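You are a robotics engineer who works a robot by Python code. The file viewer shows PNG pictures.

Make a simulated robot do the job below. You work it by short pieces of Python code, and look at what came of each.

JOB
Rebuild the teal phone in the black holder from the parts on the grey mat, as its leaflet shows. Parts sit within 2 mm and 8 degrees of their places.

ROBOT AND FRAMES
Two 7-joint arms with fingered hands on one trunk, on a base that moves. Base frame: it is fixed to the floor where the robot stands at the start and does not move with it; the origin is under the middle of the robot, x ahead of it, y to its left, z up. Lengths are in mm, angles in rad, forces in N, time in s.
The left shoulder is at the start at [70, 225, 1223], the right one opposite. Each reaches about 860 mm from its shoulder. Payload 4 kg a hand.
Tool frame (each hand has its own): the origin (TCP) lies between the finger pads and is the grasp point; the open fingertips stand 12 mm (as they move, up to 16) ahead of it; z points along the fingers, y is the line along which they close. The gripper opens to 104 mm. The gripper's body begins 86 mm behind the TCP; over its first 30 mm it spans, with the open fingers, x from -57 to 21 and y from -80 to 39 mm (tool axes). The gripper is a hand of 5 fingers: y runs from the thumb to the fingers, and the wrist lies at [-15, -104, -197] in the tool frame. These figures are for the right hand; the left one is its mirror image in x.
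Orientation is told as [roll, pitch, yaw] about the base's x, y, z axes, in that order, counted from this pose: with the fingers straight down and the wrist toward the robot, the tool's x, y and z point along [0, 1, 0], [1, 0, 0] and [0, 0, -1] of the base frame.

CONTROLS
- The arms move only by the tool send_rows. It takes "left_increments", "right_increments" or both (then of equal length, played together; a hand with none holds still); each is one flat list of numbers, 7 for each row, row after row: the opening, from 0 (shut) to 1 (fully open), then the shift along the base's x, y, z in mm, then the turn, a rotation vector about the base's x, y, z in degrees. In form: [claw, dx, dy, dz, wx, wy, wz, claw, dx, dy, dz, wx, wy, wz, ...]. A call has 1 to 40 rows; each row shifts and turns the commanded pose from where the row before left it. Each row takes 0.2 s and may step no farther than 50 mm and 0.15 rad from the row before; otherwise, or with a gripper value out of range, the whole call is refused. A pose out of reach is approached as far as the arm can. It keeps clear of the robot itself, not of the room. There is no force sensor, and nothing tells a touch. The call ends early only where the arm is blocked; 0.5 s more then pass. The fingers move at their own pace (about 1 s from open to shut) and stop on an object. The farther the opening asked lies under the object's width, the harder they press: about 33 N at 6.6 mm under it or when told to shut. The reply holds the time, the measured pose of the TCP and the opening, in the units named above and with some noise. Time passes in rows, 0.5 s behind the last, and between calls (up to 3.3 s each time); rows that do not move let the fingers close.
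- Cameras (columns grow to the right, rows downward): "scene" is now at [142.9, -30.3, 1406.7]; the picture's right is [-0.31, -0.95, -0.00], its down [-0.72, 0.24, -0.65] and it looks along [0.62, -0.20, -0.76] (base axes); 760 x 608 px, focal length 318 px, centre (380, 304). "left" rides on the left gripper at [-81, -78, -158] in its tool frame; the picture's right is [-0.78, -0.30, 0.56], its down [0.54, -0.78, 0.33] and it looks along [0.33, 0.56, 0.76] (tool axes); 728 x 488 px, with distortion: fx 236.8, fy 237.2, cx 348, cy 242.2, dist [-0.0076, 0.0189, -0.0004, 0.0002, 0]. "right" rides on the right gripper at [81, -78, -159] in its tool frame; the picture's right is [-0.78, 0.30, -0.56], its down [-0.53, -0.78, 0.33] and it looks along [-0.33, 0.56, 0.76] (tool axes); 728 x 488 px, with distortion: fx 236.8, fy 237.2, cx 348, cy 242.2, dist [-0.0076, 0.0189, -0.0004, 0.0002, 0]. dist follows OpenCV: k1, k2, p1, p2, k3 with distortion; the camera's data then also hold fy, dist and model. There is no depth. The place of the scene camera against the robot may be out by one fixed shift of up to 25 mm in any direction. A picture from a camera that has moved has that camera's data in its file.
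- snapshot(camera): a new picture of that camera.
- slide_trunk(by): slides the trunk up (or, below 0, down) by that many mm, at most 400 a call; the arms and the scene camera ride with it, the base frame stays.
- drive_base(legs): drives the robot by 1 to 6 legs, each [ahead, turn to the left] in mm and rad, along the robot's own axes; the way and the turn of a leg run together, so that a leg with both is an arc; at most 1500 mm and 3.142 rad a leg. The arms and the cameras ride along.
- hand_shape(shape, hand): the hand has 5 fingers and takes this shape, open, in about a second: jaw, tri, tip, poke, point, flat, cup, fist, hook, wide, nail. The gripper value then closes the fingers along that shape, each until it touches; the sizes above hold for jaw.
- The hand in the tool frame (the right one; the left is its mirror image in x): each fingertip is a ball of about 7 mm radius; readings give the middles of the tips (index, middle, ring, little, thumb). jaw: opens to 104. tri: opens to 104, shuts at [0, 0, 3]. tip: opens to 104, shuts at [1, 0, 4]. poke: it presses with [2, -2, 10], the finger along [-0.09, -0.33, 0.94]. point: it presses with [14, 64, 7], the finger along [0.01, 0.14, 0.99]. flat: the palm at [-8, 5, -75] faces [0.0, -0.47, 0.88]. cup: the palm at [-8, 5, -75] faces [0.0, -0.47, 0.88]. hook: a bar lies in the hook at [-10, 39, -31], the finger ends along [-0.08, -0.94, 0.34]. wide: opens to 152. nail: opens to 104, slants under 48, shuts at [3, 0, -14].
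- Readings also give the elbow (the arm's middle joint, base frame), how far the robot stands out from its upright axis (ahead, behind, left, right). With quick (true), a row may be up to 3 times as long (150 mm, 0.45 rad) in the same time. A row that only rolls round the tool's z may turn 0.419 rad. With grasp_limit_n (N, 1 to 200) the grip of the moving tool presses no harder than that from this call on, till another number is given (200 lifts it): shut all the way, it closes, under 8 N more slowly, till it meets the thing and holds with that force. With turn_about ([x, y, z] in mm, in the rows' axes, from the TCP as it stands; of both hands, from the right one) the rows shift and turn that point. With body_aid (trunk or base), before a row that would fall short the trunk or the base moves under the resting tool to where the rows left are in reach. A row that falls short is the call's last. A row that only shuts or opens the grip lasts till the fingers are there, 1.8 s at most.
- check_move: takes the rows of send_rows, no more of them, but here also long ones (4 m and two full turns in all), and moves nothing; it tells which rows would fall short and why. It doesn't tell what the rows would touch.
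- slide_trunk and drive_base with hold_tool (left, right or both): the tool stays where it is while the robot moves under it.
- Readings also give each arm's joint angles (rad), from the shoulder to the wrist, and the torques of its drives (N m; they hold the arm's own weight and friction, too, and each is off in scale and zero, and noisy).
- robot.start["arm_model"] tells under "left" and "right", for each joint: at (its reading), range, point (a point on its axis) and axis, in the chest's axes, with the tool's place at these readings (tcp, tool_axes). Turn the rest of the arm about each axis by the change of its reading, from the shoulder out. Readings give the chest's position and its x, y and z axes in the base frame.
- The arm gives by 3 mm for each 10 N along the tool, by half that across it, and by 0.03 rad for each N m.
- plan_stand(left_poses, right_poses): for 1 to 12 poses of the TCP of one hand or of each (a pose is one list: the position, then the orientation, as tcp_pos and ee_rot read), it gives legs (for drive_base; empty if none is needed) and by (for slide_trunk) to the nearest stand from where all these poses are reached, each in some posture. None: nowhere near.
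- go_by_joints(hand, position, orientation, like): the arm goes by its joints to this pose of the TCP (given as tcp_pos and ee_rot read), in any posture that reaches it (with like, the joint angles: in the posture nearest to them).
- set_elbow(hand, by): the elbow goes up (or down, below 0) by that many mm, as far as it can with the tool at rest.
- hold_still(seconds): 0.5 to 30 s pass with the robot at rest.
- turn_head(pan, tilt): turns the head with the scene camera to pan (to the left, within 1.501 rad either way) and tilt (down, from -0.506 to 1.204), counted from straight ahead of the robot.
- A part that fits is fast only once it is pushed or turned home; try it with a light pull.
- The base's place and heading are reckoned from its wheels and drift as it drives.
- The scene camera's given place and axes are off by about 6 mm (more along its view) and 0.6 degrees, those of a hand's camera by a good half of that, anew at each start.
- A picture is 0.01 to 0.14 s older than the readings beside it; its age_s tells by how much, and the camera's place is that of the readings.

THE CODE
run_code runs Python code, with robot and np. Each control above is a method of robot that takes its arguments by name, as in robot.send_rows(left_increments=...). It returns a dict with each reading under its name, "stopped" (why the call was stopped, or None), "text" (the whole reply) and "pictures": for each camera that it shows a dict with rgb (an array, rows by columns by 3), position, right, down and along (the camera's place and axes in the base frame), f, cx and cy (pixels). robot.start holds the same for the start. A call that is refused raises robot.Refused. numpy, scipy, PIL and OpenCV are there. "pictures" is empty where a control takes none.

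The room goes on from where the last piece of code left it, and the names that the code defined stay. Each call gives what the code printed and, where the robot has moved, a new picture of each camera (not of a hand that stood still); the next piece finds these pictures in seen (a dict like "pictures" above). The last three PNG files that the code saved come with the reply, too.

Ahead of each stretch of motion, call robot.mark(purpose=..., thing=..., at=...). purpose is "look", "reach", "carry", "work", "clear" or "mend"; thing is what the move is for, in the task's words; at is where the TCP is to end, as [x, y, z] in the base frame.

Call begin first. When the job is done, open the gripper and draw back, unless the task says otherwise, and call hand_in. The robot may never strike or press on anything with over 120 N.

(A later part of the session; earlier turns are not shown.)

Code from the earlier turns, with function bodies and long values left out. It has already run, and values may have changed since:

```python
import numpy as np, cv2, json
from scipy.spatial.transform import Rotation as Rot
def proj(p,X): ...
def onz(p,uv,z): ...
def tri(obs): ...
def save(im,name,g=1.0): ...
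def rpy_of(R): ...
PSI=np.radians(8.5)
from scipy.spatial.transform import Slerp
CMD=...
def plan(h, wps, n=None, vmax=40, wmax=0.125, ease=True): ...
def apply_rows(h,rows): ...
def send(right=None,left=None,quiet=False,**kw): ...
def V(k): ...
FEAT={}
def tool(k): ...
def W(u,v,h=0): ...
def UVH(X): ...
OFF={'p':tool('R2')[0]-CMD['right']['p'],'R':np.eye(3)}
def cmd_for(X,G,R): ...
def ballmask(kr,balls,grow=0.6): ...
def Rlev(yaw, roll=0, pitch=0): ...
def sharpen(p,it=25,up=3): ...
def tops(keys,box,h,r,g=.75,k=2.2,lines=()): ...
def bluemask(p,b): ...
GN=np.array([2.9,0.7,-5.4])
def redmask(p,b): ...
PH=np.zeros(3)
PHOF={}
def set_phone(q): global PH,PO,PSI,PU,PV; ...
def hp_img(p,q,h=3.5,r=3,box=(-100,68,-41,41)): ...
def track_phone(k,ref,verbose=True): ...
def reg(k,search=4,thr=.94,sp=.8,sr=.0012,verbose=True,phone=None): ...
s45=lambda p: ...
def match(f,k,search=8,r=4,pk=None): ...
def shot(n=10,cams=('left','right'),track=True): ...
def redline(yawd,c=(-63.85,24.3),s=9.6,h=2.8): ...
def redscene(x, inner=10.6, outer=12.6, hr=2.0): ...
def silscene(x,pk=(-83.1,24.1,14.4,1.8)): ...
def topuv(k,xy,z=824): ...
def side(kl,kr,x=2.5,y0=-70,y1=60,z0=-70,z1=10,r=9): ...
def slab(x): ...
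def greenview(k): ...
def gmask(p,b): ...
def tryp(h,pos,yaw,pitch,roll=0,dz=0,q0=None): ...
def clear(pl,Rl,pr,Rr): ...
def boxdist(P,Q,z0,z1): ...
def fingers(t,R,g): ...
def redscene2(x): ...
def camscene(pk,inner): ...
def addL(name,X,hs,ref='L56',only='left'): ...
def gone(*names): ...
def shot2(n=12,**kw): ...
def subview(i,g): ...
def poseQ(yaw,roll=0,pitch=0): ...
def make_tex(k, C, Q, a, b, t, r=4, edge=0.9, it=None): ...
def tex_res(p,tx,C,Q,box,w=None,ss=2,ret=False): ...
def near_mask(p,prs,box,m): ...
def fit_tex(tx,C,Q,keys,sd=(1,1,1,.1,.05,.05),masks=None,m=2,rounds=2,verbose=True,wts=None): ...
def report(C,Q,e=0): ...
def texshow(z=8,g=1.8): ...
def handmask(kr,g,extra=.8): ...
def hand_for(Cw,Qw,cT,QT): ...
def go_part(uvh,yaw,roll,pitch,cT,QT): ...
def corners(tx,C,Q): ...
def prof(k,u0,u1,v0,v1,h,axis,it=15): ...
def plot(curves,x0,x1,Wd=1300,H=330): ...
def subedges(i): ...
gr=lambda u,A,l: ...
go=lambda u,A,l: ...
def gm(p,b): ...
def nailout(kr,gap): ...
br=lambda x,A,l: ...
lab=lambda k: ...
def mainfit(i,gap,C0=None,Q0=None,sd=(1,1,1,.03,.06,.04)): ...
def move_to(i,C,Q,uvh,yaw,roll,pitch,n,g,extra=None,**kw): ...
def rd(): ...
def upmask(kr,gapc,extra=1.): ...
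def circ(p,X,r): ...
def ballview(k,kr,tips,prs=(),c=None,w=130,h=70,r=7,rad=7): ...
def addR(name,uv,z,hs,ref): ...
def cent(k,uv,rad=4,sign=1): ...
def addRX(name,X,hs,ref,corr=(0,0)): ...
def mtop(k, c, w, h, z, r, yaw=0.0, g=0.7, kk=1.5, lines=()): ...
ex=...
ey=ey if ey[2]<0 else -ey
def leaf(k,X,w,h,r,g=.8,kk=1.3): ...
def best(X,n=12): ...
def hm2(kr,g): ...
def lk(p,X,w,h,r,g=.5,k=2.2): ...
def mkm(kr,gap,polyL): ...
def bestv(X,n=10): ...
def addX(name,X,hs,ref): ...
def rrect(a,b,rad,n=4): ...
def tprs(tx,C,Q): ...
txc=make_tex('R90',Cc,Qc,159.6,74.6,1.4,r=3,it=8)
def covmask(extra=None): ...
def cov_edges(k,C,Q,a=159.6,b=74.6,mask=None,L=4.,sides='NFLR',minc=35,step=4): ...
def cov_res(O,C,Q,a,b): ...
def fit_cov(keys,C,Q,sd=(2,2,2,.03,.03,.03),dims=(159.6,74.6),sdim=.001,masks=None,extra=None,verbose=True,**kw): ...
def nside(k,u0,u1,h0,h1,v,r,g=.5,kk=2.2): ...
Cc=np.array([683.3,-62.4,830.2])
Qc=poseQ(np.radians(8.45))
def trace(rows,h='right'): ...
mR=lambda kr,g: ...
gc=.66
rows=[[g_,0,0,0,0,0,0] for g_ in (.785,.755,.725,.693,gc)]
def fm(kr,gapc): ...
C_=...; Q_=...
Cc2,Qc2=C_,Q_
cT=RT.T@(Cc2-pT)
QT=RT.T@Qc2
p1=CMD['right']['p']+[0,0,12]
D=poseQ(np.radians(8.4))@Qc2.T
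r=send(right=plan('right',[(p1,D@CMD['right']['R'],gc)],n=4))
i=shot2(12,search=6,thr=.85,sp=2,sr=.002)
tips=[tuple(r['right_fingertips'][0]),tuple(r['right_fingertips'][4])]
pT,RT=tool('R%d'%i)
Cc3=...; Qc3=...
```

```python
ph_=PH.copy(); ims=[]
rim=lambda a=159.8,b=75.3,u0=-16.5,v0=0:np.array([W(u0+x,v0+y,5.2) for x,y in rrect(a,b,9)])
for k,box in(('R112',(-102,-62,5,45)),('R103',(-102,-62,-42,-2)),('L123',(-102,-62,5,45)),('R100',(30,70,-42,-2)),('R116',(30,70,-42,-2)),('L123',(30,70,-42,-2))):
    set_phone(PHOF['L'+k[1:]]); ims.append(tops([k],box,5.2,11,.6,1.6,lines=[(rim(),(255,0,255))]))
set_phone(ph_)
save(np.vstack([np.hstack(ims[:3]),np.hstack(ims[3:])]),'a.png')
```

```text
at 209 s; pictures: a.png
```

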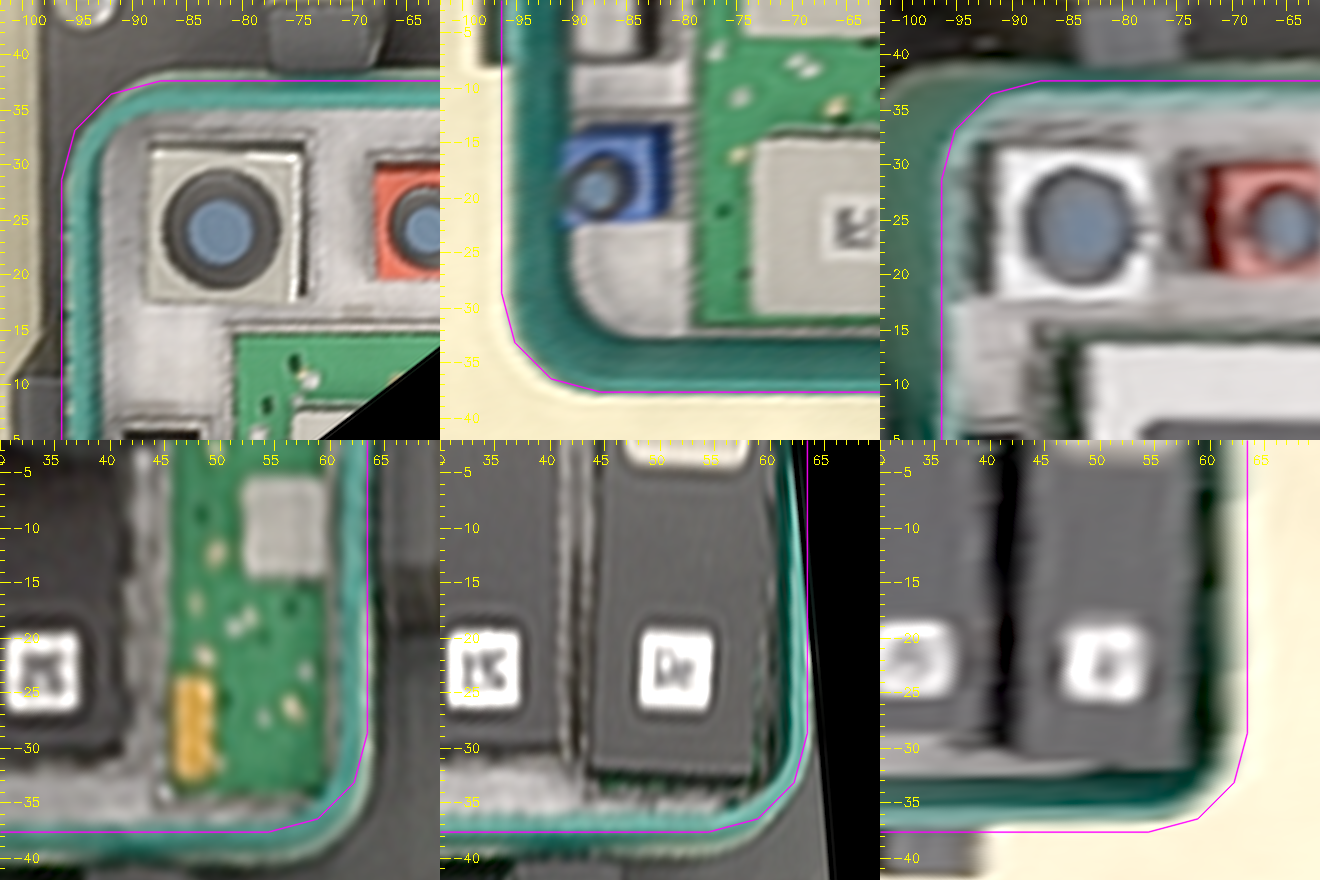

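```python
cT=(cT+RT.T@(Cc3-pT))/2; QT=Slerp([0,1],Rot.from_matrix(np.array([QT,RT.T@Qc3])))(.6).as_matrix()
OFF['p']=np.array([-0.6,-0.9,-0.7]); OFF['R']=np.eye(3)
p2,R2=go_part((-16.45,0,16),0,0,0,cT,QT); c=CMD['right']['p']; print(p2,rpy_of(R2))
rows=plan('right',[(c+[-18,-14,18],None,gc),(p2+[30,22,16],R2,gc),(p2+[2,1,7],R2,gc),(p2,R2,gc)],vmax=28)
print(len(rows),np.round(c+np.cumsum(rows[:,1:4],0),1)); print(robot.check_move(right_increments=[float(v) for v in rows.ravel()])['text'][:100])
robot.mark(purpose='carry', thing='back cover', at=[float(x) for x in p2])
r=send(right=rows)
i=shot2(12,search=6,thr=.85,sp=2,sr=.002)
tips=[tuple(r['right_fingertips'][0]),tuple(r['right_fingertips'][4])]
pT,RT=tool('R%d'%i); report(pT+RT@cT,RT@QT,0)
Cc4,Qc4=pT+RT@cT,RT@QT
save(np.vstack([tops([k],(-115,80,-52,52),UVH(Cc4)[2],6,.6,1.6,lines=[(tprs(txc,Cc4,Qc4)[0][1],(255,0,255))]) for k in('L%d'%i,'R%d'%i)]),'a.png')
```

```text
[ 455.55886502 -231.65876271  859.57430988] [0.02618198 0.00806272 0.16045248]
20 [[ 681.4  -66.1  850.8]
 [ 677.8  -68.9  855.8]
 [ 672.9  -72.8  861.4]
 [ 666.1  -78.   865.3]
 [ 656.6  -85.2  867. ]
 [ 643.7  -94.7  868.6]
 [ 627.6 -106.5  870.1]
 [ 608.8 -120.2  871.5]
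 [ 588.1 -135.2  872.7]
 [ 566.5 -150.8  873.7]
 [ 545.  -166.3  874.5]
 [ 524.9 -180.9  875.1]
 [ 507.  -193.9  875.4]
 [ 492.1 -204.8  875.6]
 [ 480.3 -213.7  875.3]
 [ 469.6 -221.8  873.1]
 [ 461.9 -227.7  870. ]
 [ 457.8 -230.5  866.9]
 [ 456.1 -231.4  863.1]
 [ 455.6 -231.7  859.6]]
every row is in reach
right fingertips at the last pose, as now bent (base frame): [[496.0, -226.0, 
t 213.1 stopped None
right [454.8, -231.3, 858.9] [0.027, 0.011, 0.161] gap 71.8 tips [[0.8, 41.3, 3.7], [-9.1, -3.1, -57.6], [-25.1, -5.3, -65.5], [-36.6, -4.8, -70.3], [0.1, -41.8, 2.3]] q [0.438, 1.058, -0.848, 2.171, 0.541, -1.107, 0.881] tq [4.68, 7.28, 8.29, 6.31, -0.48, 0.31, 0.03]
  cmd right [ 455.56 -231.66  859.57] [0.0262 0.0081 0.1605] 0.66 pics []
L124 29 rms 0.08 []
phone L124 [-0.71  0.39] deg 0.0 v at u=-85: 0.39 info [0. 1.] area 1
R124 10 rms 0.94 [('tsA', [-0.3, 1.0]), ('tsB', [-0.2, 1.1]), ('matNLr', [3.9, -0.4])]
shot 124 tool [ 454.42 -233.59  860.15] [0.0277 0.0146 0.1598] off [-1.14 -1.93  0.57] pinch [ 454.76 -230.75  865.61]
top centre [ 454.68 -230.69  858.13] uvh [-15.53  -0.66  17.27] yaw 9.38 (to phone -0.07) left-up 0.1 far-down 0.4 err 0.0
at 213 s; pictures: scene, right, a.png
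```

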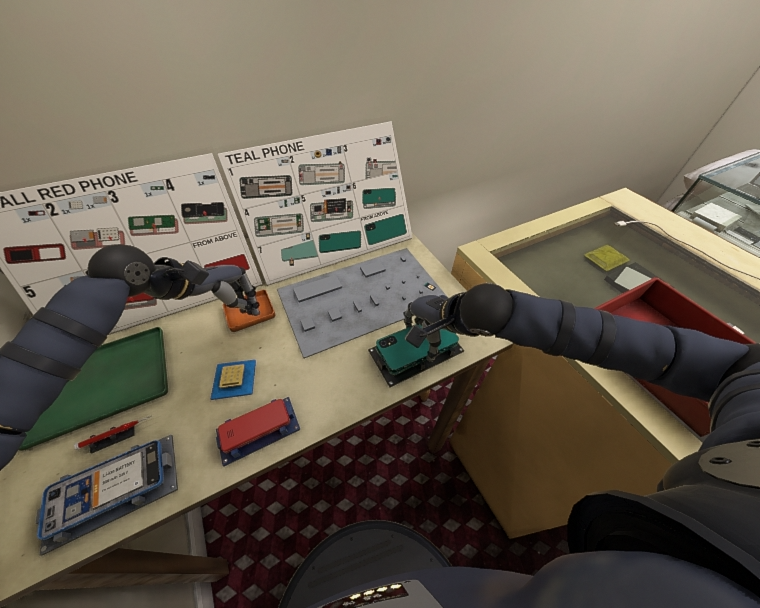

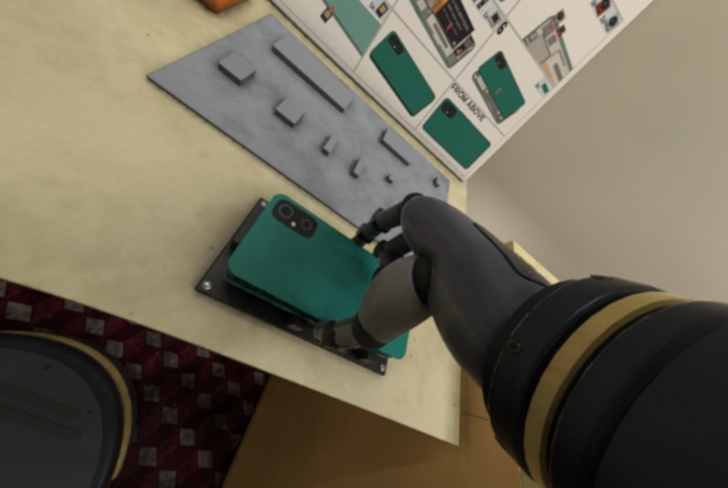

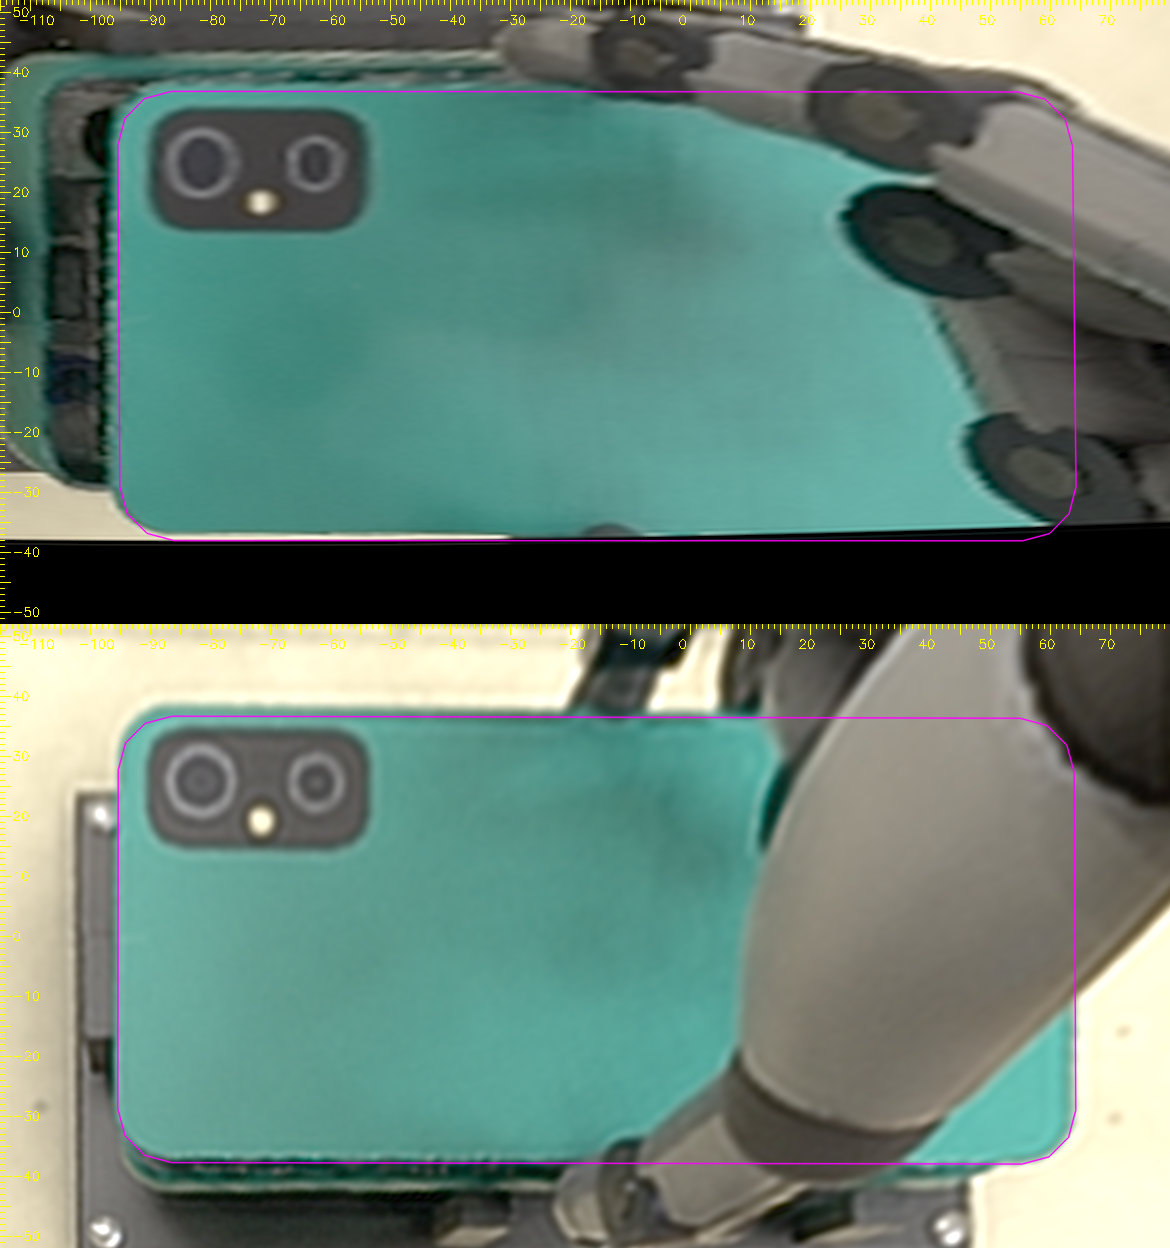

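```python
set_phone(PHOF['L123']); PHFIX=PHOF['L123'].copy(); PHOF['L124']=PHFIX
_track=globals().get('_track',track_phone)
def track_phone(k,ref,verbose=True): PHOF[k]=PH.copy(); return PH
FEAT['matNLr']['static']=False
for n_,f in FEAT.items():
    if f['static'] and f.get('only')=='right':
        m=match(f,'R124',6)
        if m is not None and m[1]>.8: print(n_,round(m[1],2),(proj(V('R124'),f['X'])[0]-m[0]).round(2))
for nm,uv,rad in(('hs2_2',(207,286),5),('hs1_2',(263,203),3),('hsNR',(382,367),3)):
    c_=cent('R124',uv,rad); print(nm,c_.round(2),(proj(V('R124'),FEAT[nm]['X'])[0]-c_).round(2))
reg('R124',search=6,thr=.85,sp=2,sr=.002)
for nm,uv,rad in(('hs2_2',(207,286),5),('hs1_2',(263,203),3),('hsNR',(382,367),3)):
    c_=cent('R124',uv,rad); print(nm,c_.round(2),(proj(V('R124'),FEAT[nm]['X'])[0]-c_).round(2))
pT,RT=tool('R124'); print(pT-CMD['right']['p']); report(pT+RT@cT,RT@QT,0)
Cc4,Qc4,_=fit_cov(['L124','R124'],pT+RT@cT,RT@QT,sd=(2,2,1.5,.03,.02,.02),dims=(159.8,75.3),masks=fm('R124',83),L=3.,step=3)
print(RT.T@(Cc4-pT),cT)
save(np.vstack([tops([k],(-115,80,-52,52),UVH(Cc4)[2],6,.6,1.6,lines=[(tprs(txc,Cc4,Qc4)[0][1],(255,0,255))]) for k in('L124','R124')]),'a.png')
```

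```text
dirt1 0.98 [-0.07 -0.  ]
l6 0.99 [-0.06  0.03]
lisl8 1.0 [ 0.01 -0.14]
lFROM 0.99 [-0.09 -0.03]
lisl6 1.0 [-0.05 -0.06]
lbat 1.0 [-0.04 -0.05]
tsA 0.98 [-0.3   0.99]
tsB 0.96 [-0.19  1.12]
hs1r 0.91 [ 0.49 -0.31]
hs2_2 [206.92 284.7 ] [-1.03 -0.47]
hs1_2 [263.1  203.43] [-0.15 -0.37]
hsNR [382.12 368.56] [-1.02 -2.04]
R124 9 rms 0.33 [('tsA', [-0.3, 0.6]), ('tsB', [-0.2, 0.8]), ('hs1r', [0.7, -0.6])]
hs2_2 [206.92 284.7 ] [-0.66 -1.  ]
hs1_2 [263.1  203.43] [ 0.06 -0.61]
hsNR [382.12 368.56] [-1.01 -2.52]
[-1.5650796  -2.03221759  0.74460895]
top centre [ 454.25 -230.79  858.31] uvh [-15.5   -1.15  17.45] yaw 9.40 (to phone -0.02) left-up 0.1 far-down 0.4 err 0.0
top centre [ 454.82 -230.26  858.03] uvh [-15.92  -0.5   17.17] yaw 8.66 (to phone -0.76) left-up -0.2 far-down 0.5 err 0.1
dims 159.8 75.3 {'L124': {'L': (17, 0.01)}, 'R124': {'N': (5, 0.1), 'F': (15, -0.0), 'L': (17, 0.01), 'R': (4, -0.01)}}
[3.18704676 1.3970515  2.35879467] [2.76267633 0.74528079 2.07868647]
at 213 s; pictures: a.png
```

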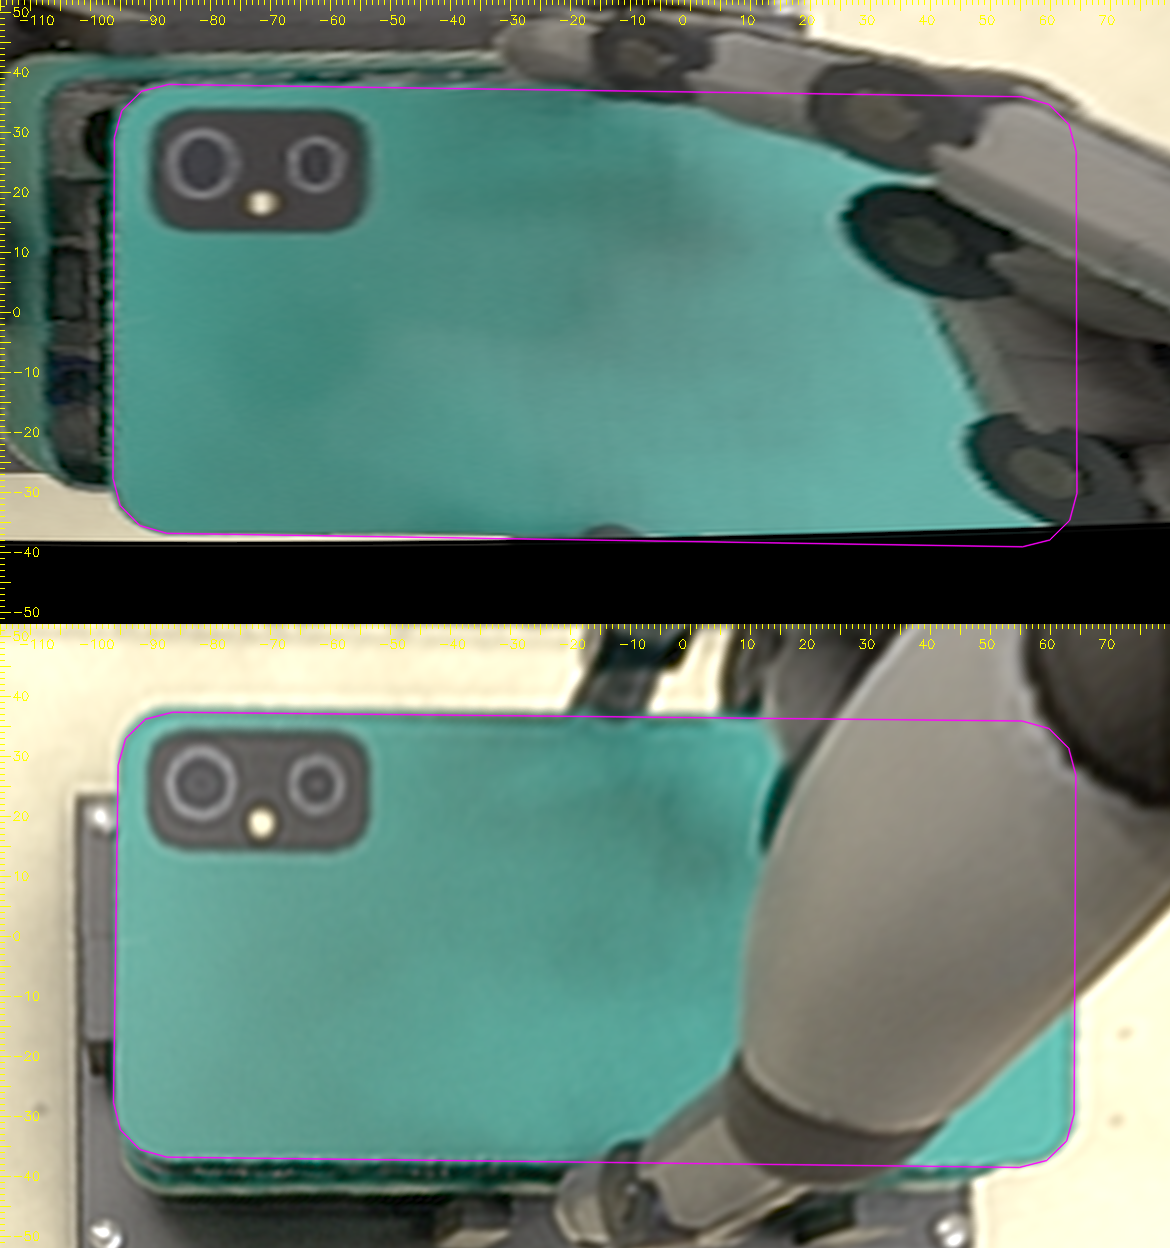

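```python
for n_ in('tsA','tsB','hs1r'): FEAT[n_]['static']=False
reg('R124',search=6,thr=.85,sp=2,sr=.002)
Cc4,Qc4,_=fit_cov(['L124','R124'],Cc4,Qc4,sd=(2,2,1.5,.03,.02,.02),dims=(159.8,75.3),masks=fm('R124',83),L=3.,step=3)
pT,RT=tool('R124'); print(pT-CMD['right']['p'])
for nm,X,hs in(('hs2n',FEAT['hs2_2']['X'],5),('hs1n',FEAT['hs1_2']['X']+PU*-1,3.5),('hsNRn',FEAT['hsNR']['X'],4),('tsAn',FEAT['tsA']['X'],4),('tsBn',FEAT['tsB']['X'],4),('matNLn',onz(V('R124'),np.array([[148.,76]]),821.4)[0],8)): addRX(nm,X,hs,'R124')
Cm=(Cc4+W(-15.85,-.7,17.1))/2; Qm=Slerp([0,1],Rot.from_matrix(np.array([Qc4,poseQ(PSI-np.radians(.7),np.radians(-.1),np.radians(.5))])))(.5).as_matrix()
cT=RT.T@(Cm-pT); QT=RT.T@Qm
r=move_to(124,Cm,Qm,(-16.45,0,11.3),0,0,0,3,gc)
i=shot2(12,search=6,thr=.85,sp=2,sr=.002)
tips=[tuple(r['right_fingertips'][0]),tuple(r['right_fingertips'][4])]
pT,RT=tool('R%d'%i); report(pT+RT@cT,RT@QT,0)
Cc5,Qc5,_=fit_cov(['L%d'%i,'R%d'%i],pT+RT@cT,RT@QT,sd=(2,2,.7,.03,.01,.01),dims=(159.8,75.3),masks=fm('R%d'%i,83),L=2.2,step=3)
save(np.vstack([tops([k],(-115,80,-52,52),UVH(Cc5)[2],6,.6,1.6,lines=[(tprs(txc,Cc5,Qc5)[0][1],(255,0,255))]) for k in('L%d'%i,'R%d'%i)]),'a.png')
```

```text
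R124 6 rms 0.03 []
top centre [ 455.01 -229.79  857.85] uvh [-16.36  -0.24  16.99] yaw 8.69 (to phone -0.73) left-up 0.1 far-down 0.7 err 0.1
dims 159.8 75.3 {'L124': {'L': (17, -0.01)}, 'R124': {'N': (5, -0.04), 'F': (15, -0.05), 'L': (17, 0.01), 'R': (1, 0.04)}}
[-0.77660018 -1.35500517 -0.62191604]
t 214.4 stopped None
right [454.9, -232.1, 854.9] [0.027, 0.003, 0.174] gap 71.7 tips [[0.8, 41.3, 3.7], [-9.1, -3.1, -57.6], [-25.1, -5.3, -65.5], [-36.6, -4.8, -70.3], [0.1, -41.8, 2.3]] q [0.426, 1.059, -0.852, 2.161, 0.529, -1.075, 0.871] tq [4.14, 6.58, 6.69, 5.24, -0.35, 0.07, 0.07]
  cmd right [ 455.99 -231.24  853.82] [ 0.0258 -0.0023  0.1729] 0.66 pics []
L125 29 rms 0.08 []
R125 12 rms 0.09 []
shot 125 tool [ 455.24 -233.01  854.12] [0.0296 0.001  0.1742] off [-0.76 -1.76  0.29] pinch [ 455.46 -230.19  859.6 ]
top centre [ 455.24 -230.07  853.08] uvh [-16.05  -0.05  12.22] yaw 9.60 (to phone 0.18) left-up 0.1 far-down -0.0 err 0.0
top centre [ 455.79 -229.66  853.15] uvh [-16.36   0.56  12.28] yaw 9.54 (to phone 0.12) left-up 0.0 far-down 0.0 err 0.0
dims 159.8 75.3 {'L125': {'N': (6, 0.02), 'L': (6, 0.03)}, 'R125': {'F': (6, 0.02), 'L': (17, 0.01)}}
at 214 s; pictures: scene, right, a.png
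```

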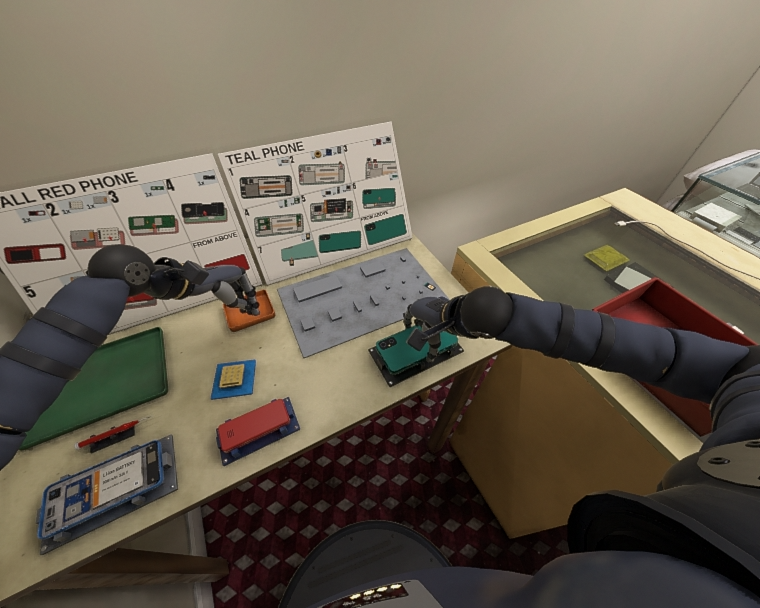

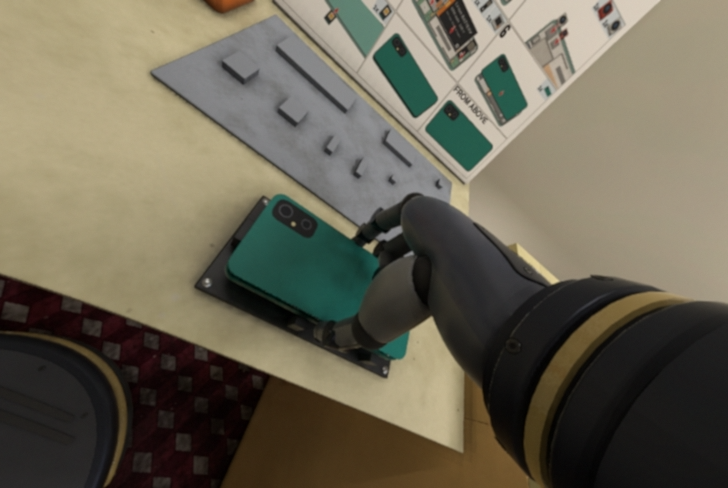

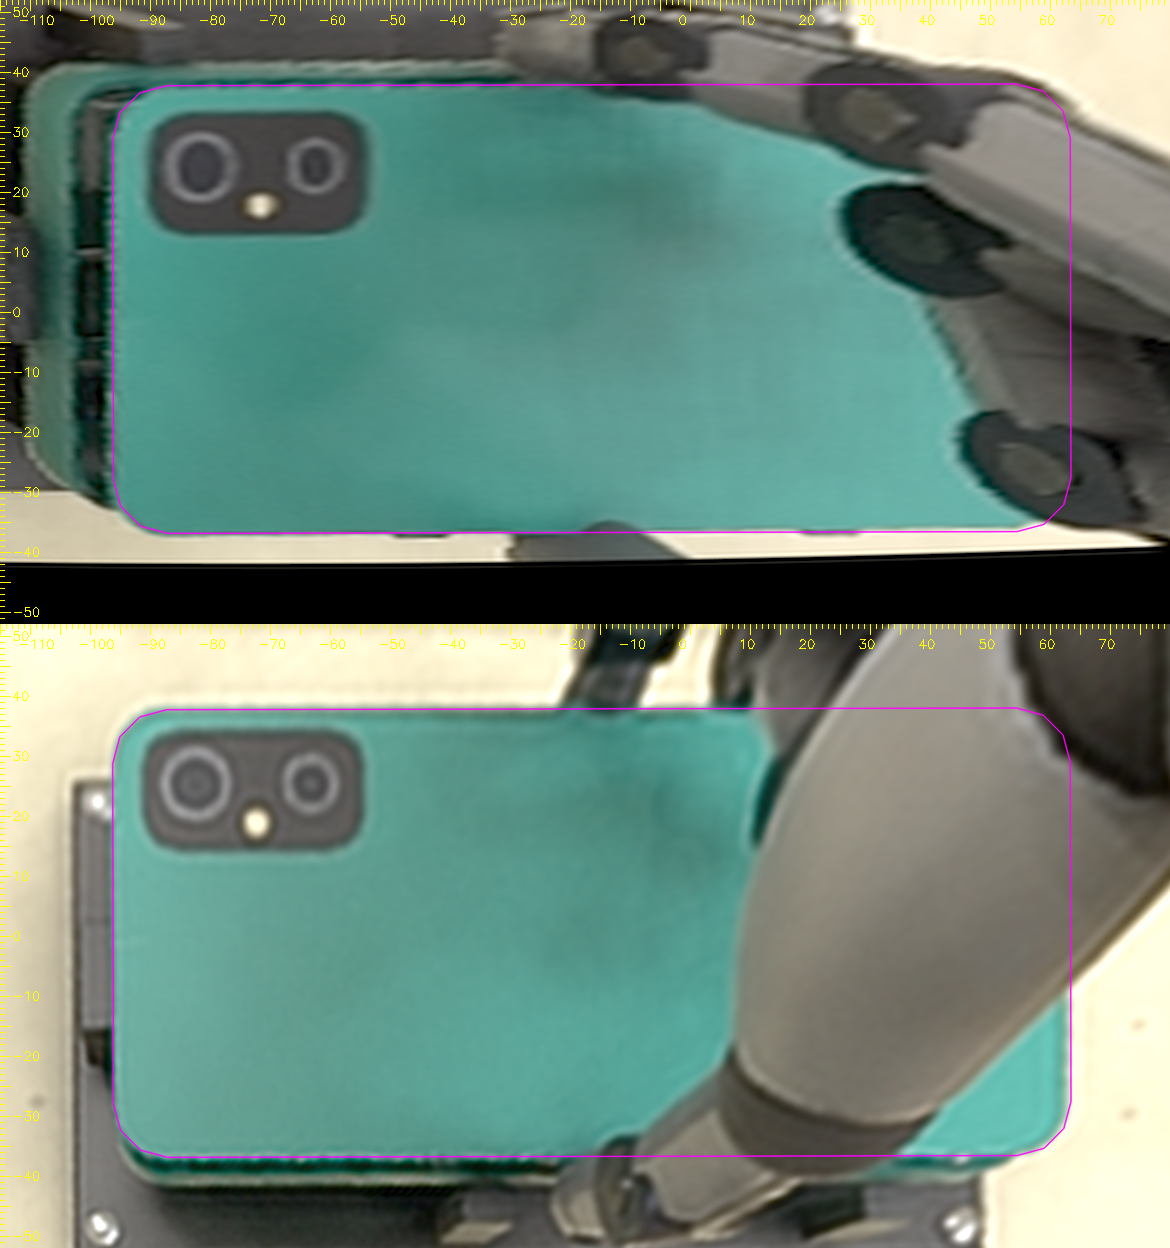

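```python
d=PV*-.3
rows=[[.70,*(d+[0,0,-.6]),0,0,0],[.73,0,0,-1.7,0,0,0],[.73,0,0,-1.0,0,0,0],[.76,0,0,-1.6,0,0,0],[.76,0,0,-.6,0,0,0],[.795,0,0,0,0,0,0]]
robot.mark(purpose='carry', thing='back cover', at=[float(x) for x in CMD['right']['p']+[0,0,-5.5]])
r=send(right=rows)
i=shot2(12,search=6,thr=.85,sp=2,sr=.002)
tips=[tuple(r['right_fingertips'][0]),tuple(r['right_fingertips'][4])]
pT,RT=tool('R%d'%i)
Cc6,Qc6=W(-16.45,0,6.3),poseQ(PSI)
save(np.vstack([tops([k],(-115,80,-52,52),6.5,6,.6,1.6,lines=[(tprs(txc,W(-16.45,0,6.5),Qc6)[0][1],(255,0,255))]) for k in('L%d'%i,'R%d'%i)]),'a.png')
save(np.hstack([lk(sharpen(V('L%d'%i),6),W(-70,10,4),110,70,7,.6,1.6)[0],lk(sharpen(V('R%d'%i),15),W(-60,-20,4),100,70,7,.6,1.6)[0]]),'b.png')
```

```text
t 216.5 stopped None
right [456.4, -232.4, 849.5] [0.027, 0.003, 0.174] gap 82.5 tips [[-0.2, 48.9, 3.9], [-8.8, -4.3, -48.3], [-25.1, -7.8, -57.7], [-37.3, -7.5, -64.0], [0.0, -49.0, 3.3]] q [0.417, 1.054, -0.857, 2.152, 0.515, -1.063, 0.871] tq [4.69, 7.01, 8.15, 6.32, -0.41, 0.26, -0.02]
  cmd right [ 455.69 -231.29  848.32] [ 0.0258 -0.0023  0.1729] 0.795 pics []
L126 29 rms 0.08 []
R126 12 rms 0.08 []
shot 126 tool [ 455.33 -232.82  848.33] [0.0291 0.0014 0.1736] off [-0.36 -1.53  0.  ] pinch [ 455.55 -229.99  853.81]
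at 216 s; pictures: scene, right, a.png, b.png
```

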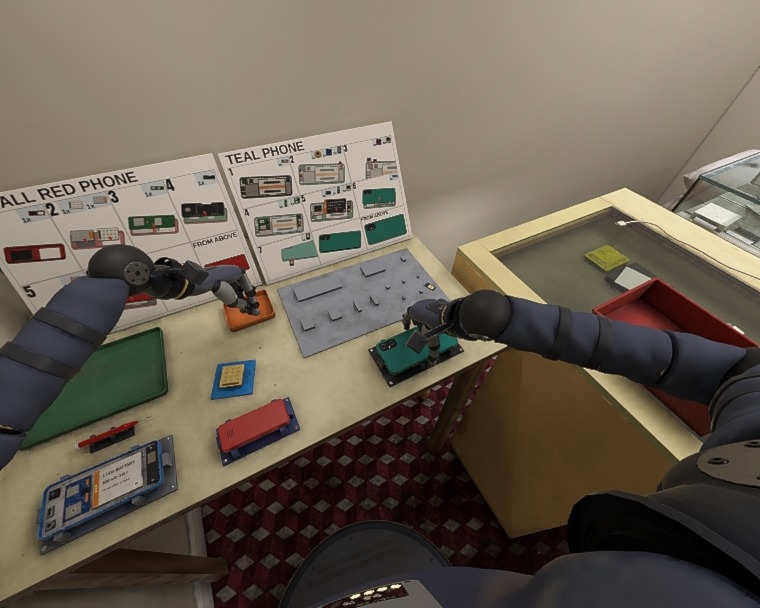

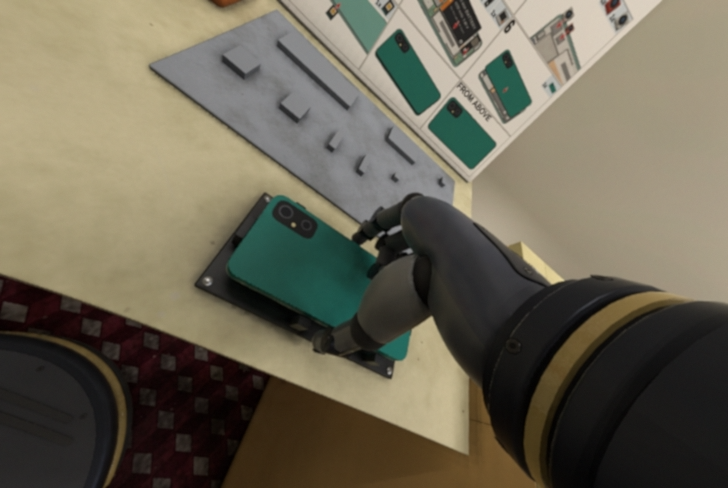

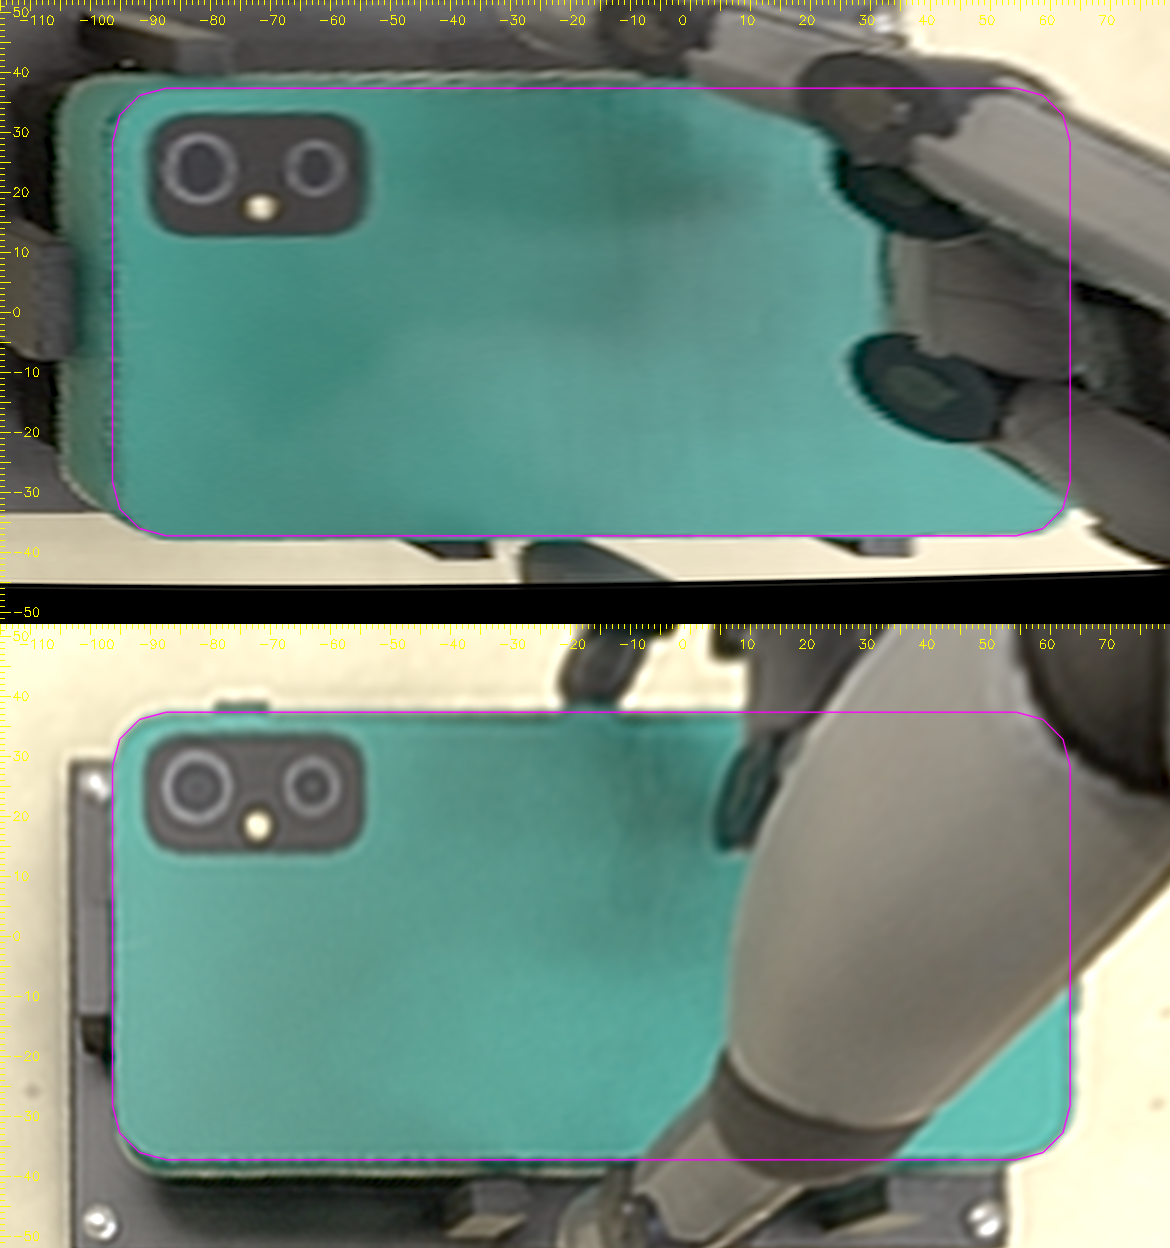

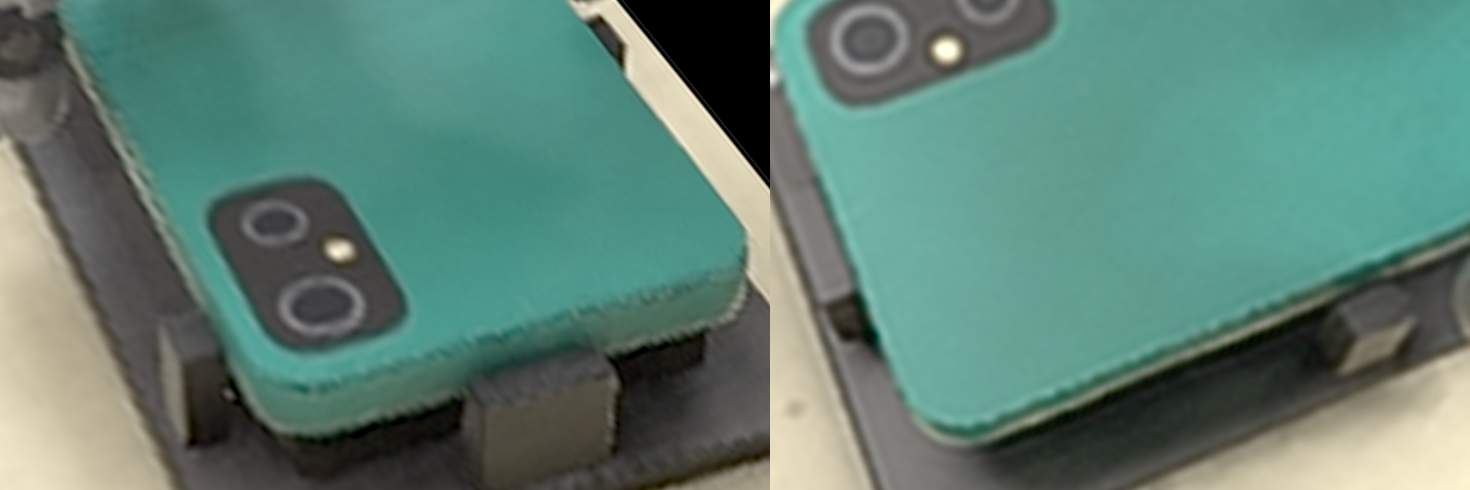

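```python
def lens(i,h):
    out=[]
    for k in('L%d'%i,'R%d'%i):
        m=match(FEAT['lensT'],k,4) if k[0]=='R' else match(FEAT['lensL'],k,4); out.append((V(k),m[0]) if m is not None else None)
    if None in out: print('lens not seen',[o is None for o in out]); return out
    X,e=tri(out); print('island',UVH(X).round(2),e); return X
Xl=W(-72.3,23.6,7.1); addRX('lensT',Xl,12,'R126'); FEAT['lensT']['static']=False; addL('lensL',Xl,12,'L126'); FEAT['lensL']['static']=False
lens(126,7)
OFF['p']=np.array([-0.4,-1.5,-0.3]); Rp=Rlev(np.radians(9.5)); gp=.24
c=CMD['right']['p']; pC=cmd_for(W(-16.5,0,6.7+1.2),GN,Rp); pB=pC.copy(); pB[2]=c[2]+17.5
r1=plan('right',[(c+[0,0,17.5],None,.795)],n=3)
sv=dict(CMD['right']); apply_rows('right',r1)
r2=plan('right',[(pB,Rp,gp)],n=4); apply_rows('right',r2)
r3=plan('right',[(pC,Rp,gp)],n=4); CMD['right']=sv
rows=np.vstack([r1,r2,r3,[[gp,0,0,-2.5,0,0,0],[gp,0,0,-2.5,0,0,0],[gp,0,0,-2.3,0,0,0],[gp,0,0,0,0,0,0]]])
robot.mark(purpose='work', thing='back cover', at=[float(x) for x in pC+[0,0,-7.3]])
r=send(right=rows,grasp_limit_n=40)
i=shot2(12,search=6,thr=.85,sp=2,sr=.002)
pT,RT=tool('R%d'%i); print('pinch',UVH(pT+RT@GN)); lens(i,7)
save(np.vstack([tops([k],(-115,80,-52,52),6.5,6,.6,1.6,lines=[(tprs(txc,W(-16.45,0,6.5),Qc6)[0][1],(255,0,255))]) for k in('L%d'%i,'R%d'%i)]),'a.png')
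```

```text
island [-72.3  23.6   7.1] [array([0., 0.]), array([ 0., -0.])]
t 219.9 stopped None
right [456.8, -232.0, 841.3] [0.0, -0.002, 0.166] gap 25.1 tips [[1.5, 18.4, -14.4], [-9.4, -4.1, -46.4], [-25.2, -7.2, -55.1], [-35.5, -8.0, -60.8], [2.0, -21.0, -14.8]] q [0.405, 1.03, -0.864, 2.142, 0.463, -1.084, 0.88] tq [2.3, 6.47, 4.56, 4.25, -0.1, 0.1, 0.08]
  cmd right [ 455.41 -231.09  836.36] [0.     0.     0.1658] 0.24 pics []
L127 28 rms 0.08 []
R127 12 rms 0.08 []
shot 127 tool [ 455.41 -232.52  840.94] [ 0.0022 -0.0032  0.1657] off [-0.   -1.43  4.58] pinch [ 455.6  -229.56  846.35]
pinch [-16.48990354   0.38741513   5.48836132]
island [-72.45  23.33   5.78] [array([-0., -0.]), array([-0.,  0.])]
at 220 s; pictures: scene, right, a.png
```

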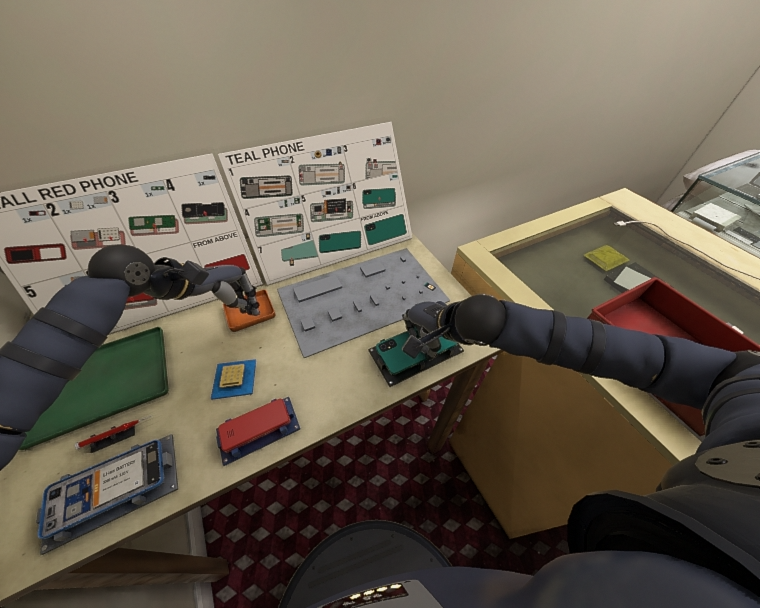

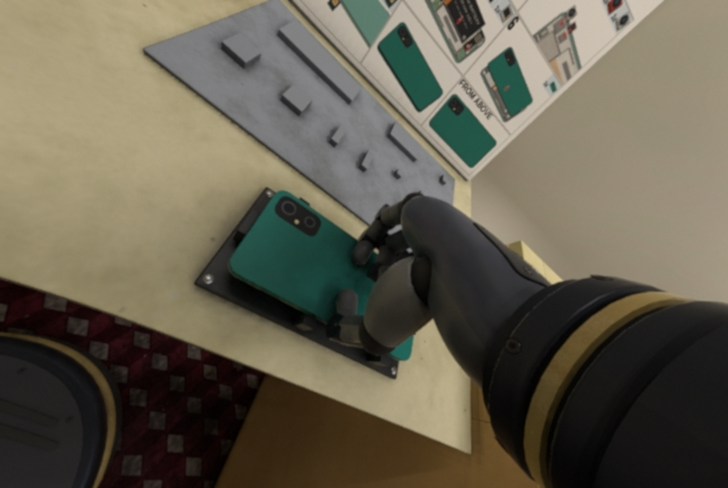

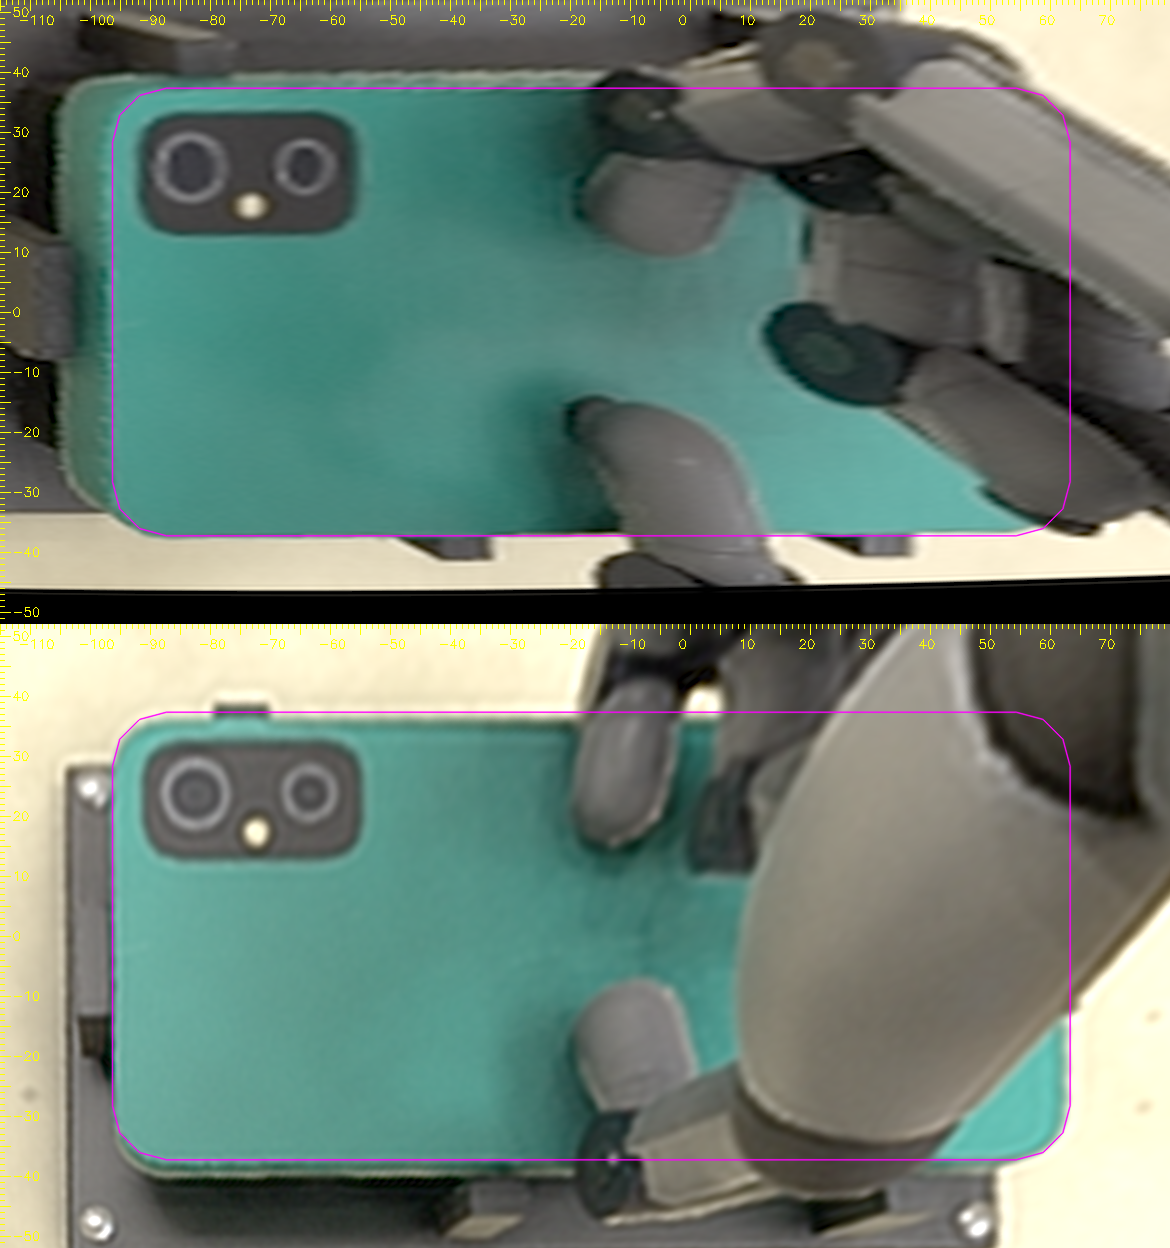

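```python
Xg=np.array([613.3,-333.5,823.]); bv=bestv(Xg,10); print(bv)
save(np.vstack([np.hstack([mtop(b[2],Xg,30,40,822.9,11,np.radians(25),.6,1.6) for b in bv[j:j+4]]) for j in(0,4)]),'a.png')
X7=FEAT['lsim']['X']+ex*25-ey*12; b7=best(X7,6); print(b7)
save(np.vstack([leaf(b[2],X7,110,60,10) for b in b7[:2]]),'b.png')
pT,RT=tool('R127'); Xm=pT+RT@np.array([-12,8,-22])
a_,toA,bkA=lk(sharpen(V('L127'),6),Xm,90,80,7,.55,2); b_,toB,bkB=lk(sharpen(V('R127'),15),Xm,90,80,7,.55,2); save(np.hstack([a_,b_]),'c.png')
```

```text
[(1.82, 2.7, 'R76'), (1.82, 2.68, 'R75'), (1.79, 2.65, 'R74'), (1.74, 2.55, 'R77'), (1.15, 1.45, 'R26'), (1.15, 1.44, 'R25'), (1.08, 1.32, 'R27'), (0.93, 1.41, 'R39'), (0.93, 1.41, 'R38'), (0.87, 1.17, 'R4')]
[(1.44, 2.17, 'R89'), (1.43, 2.14, 'R87'), (1.39, 2.06, 'R86'), (1.37, 2.01, 'R88'), (1.31, 1.91, 'R85'), (1.31, 1.89, 'R90')]
at 220 s; pictures: a.png, b.png, c.png
```

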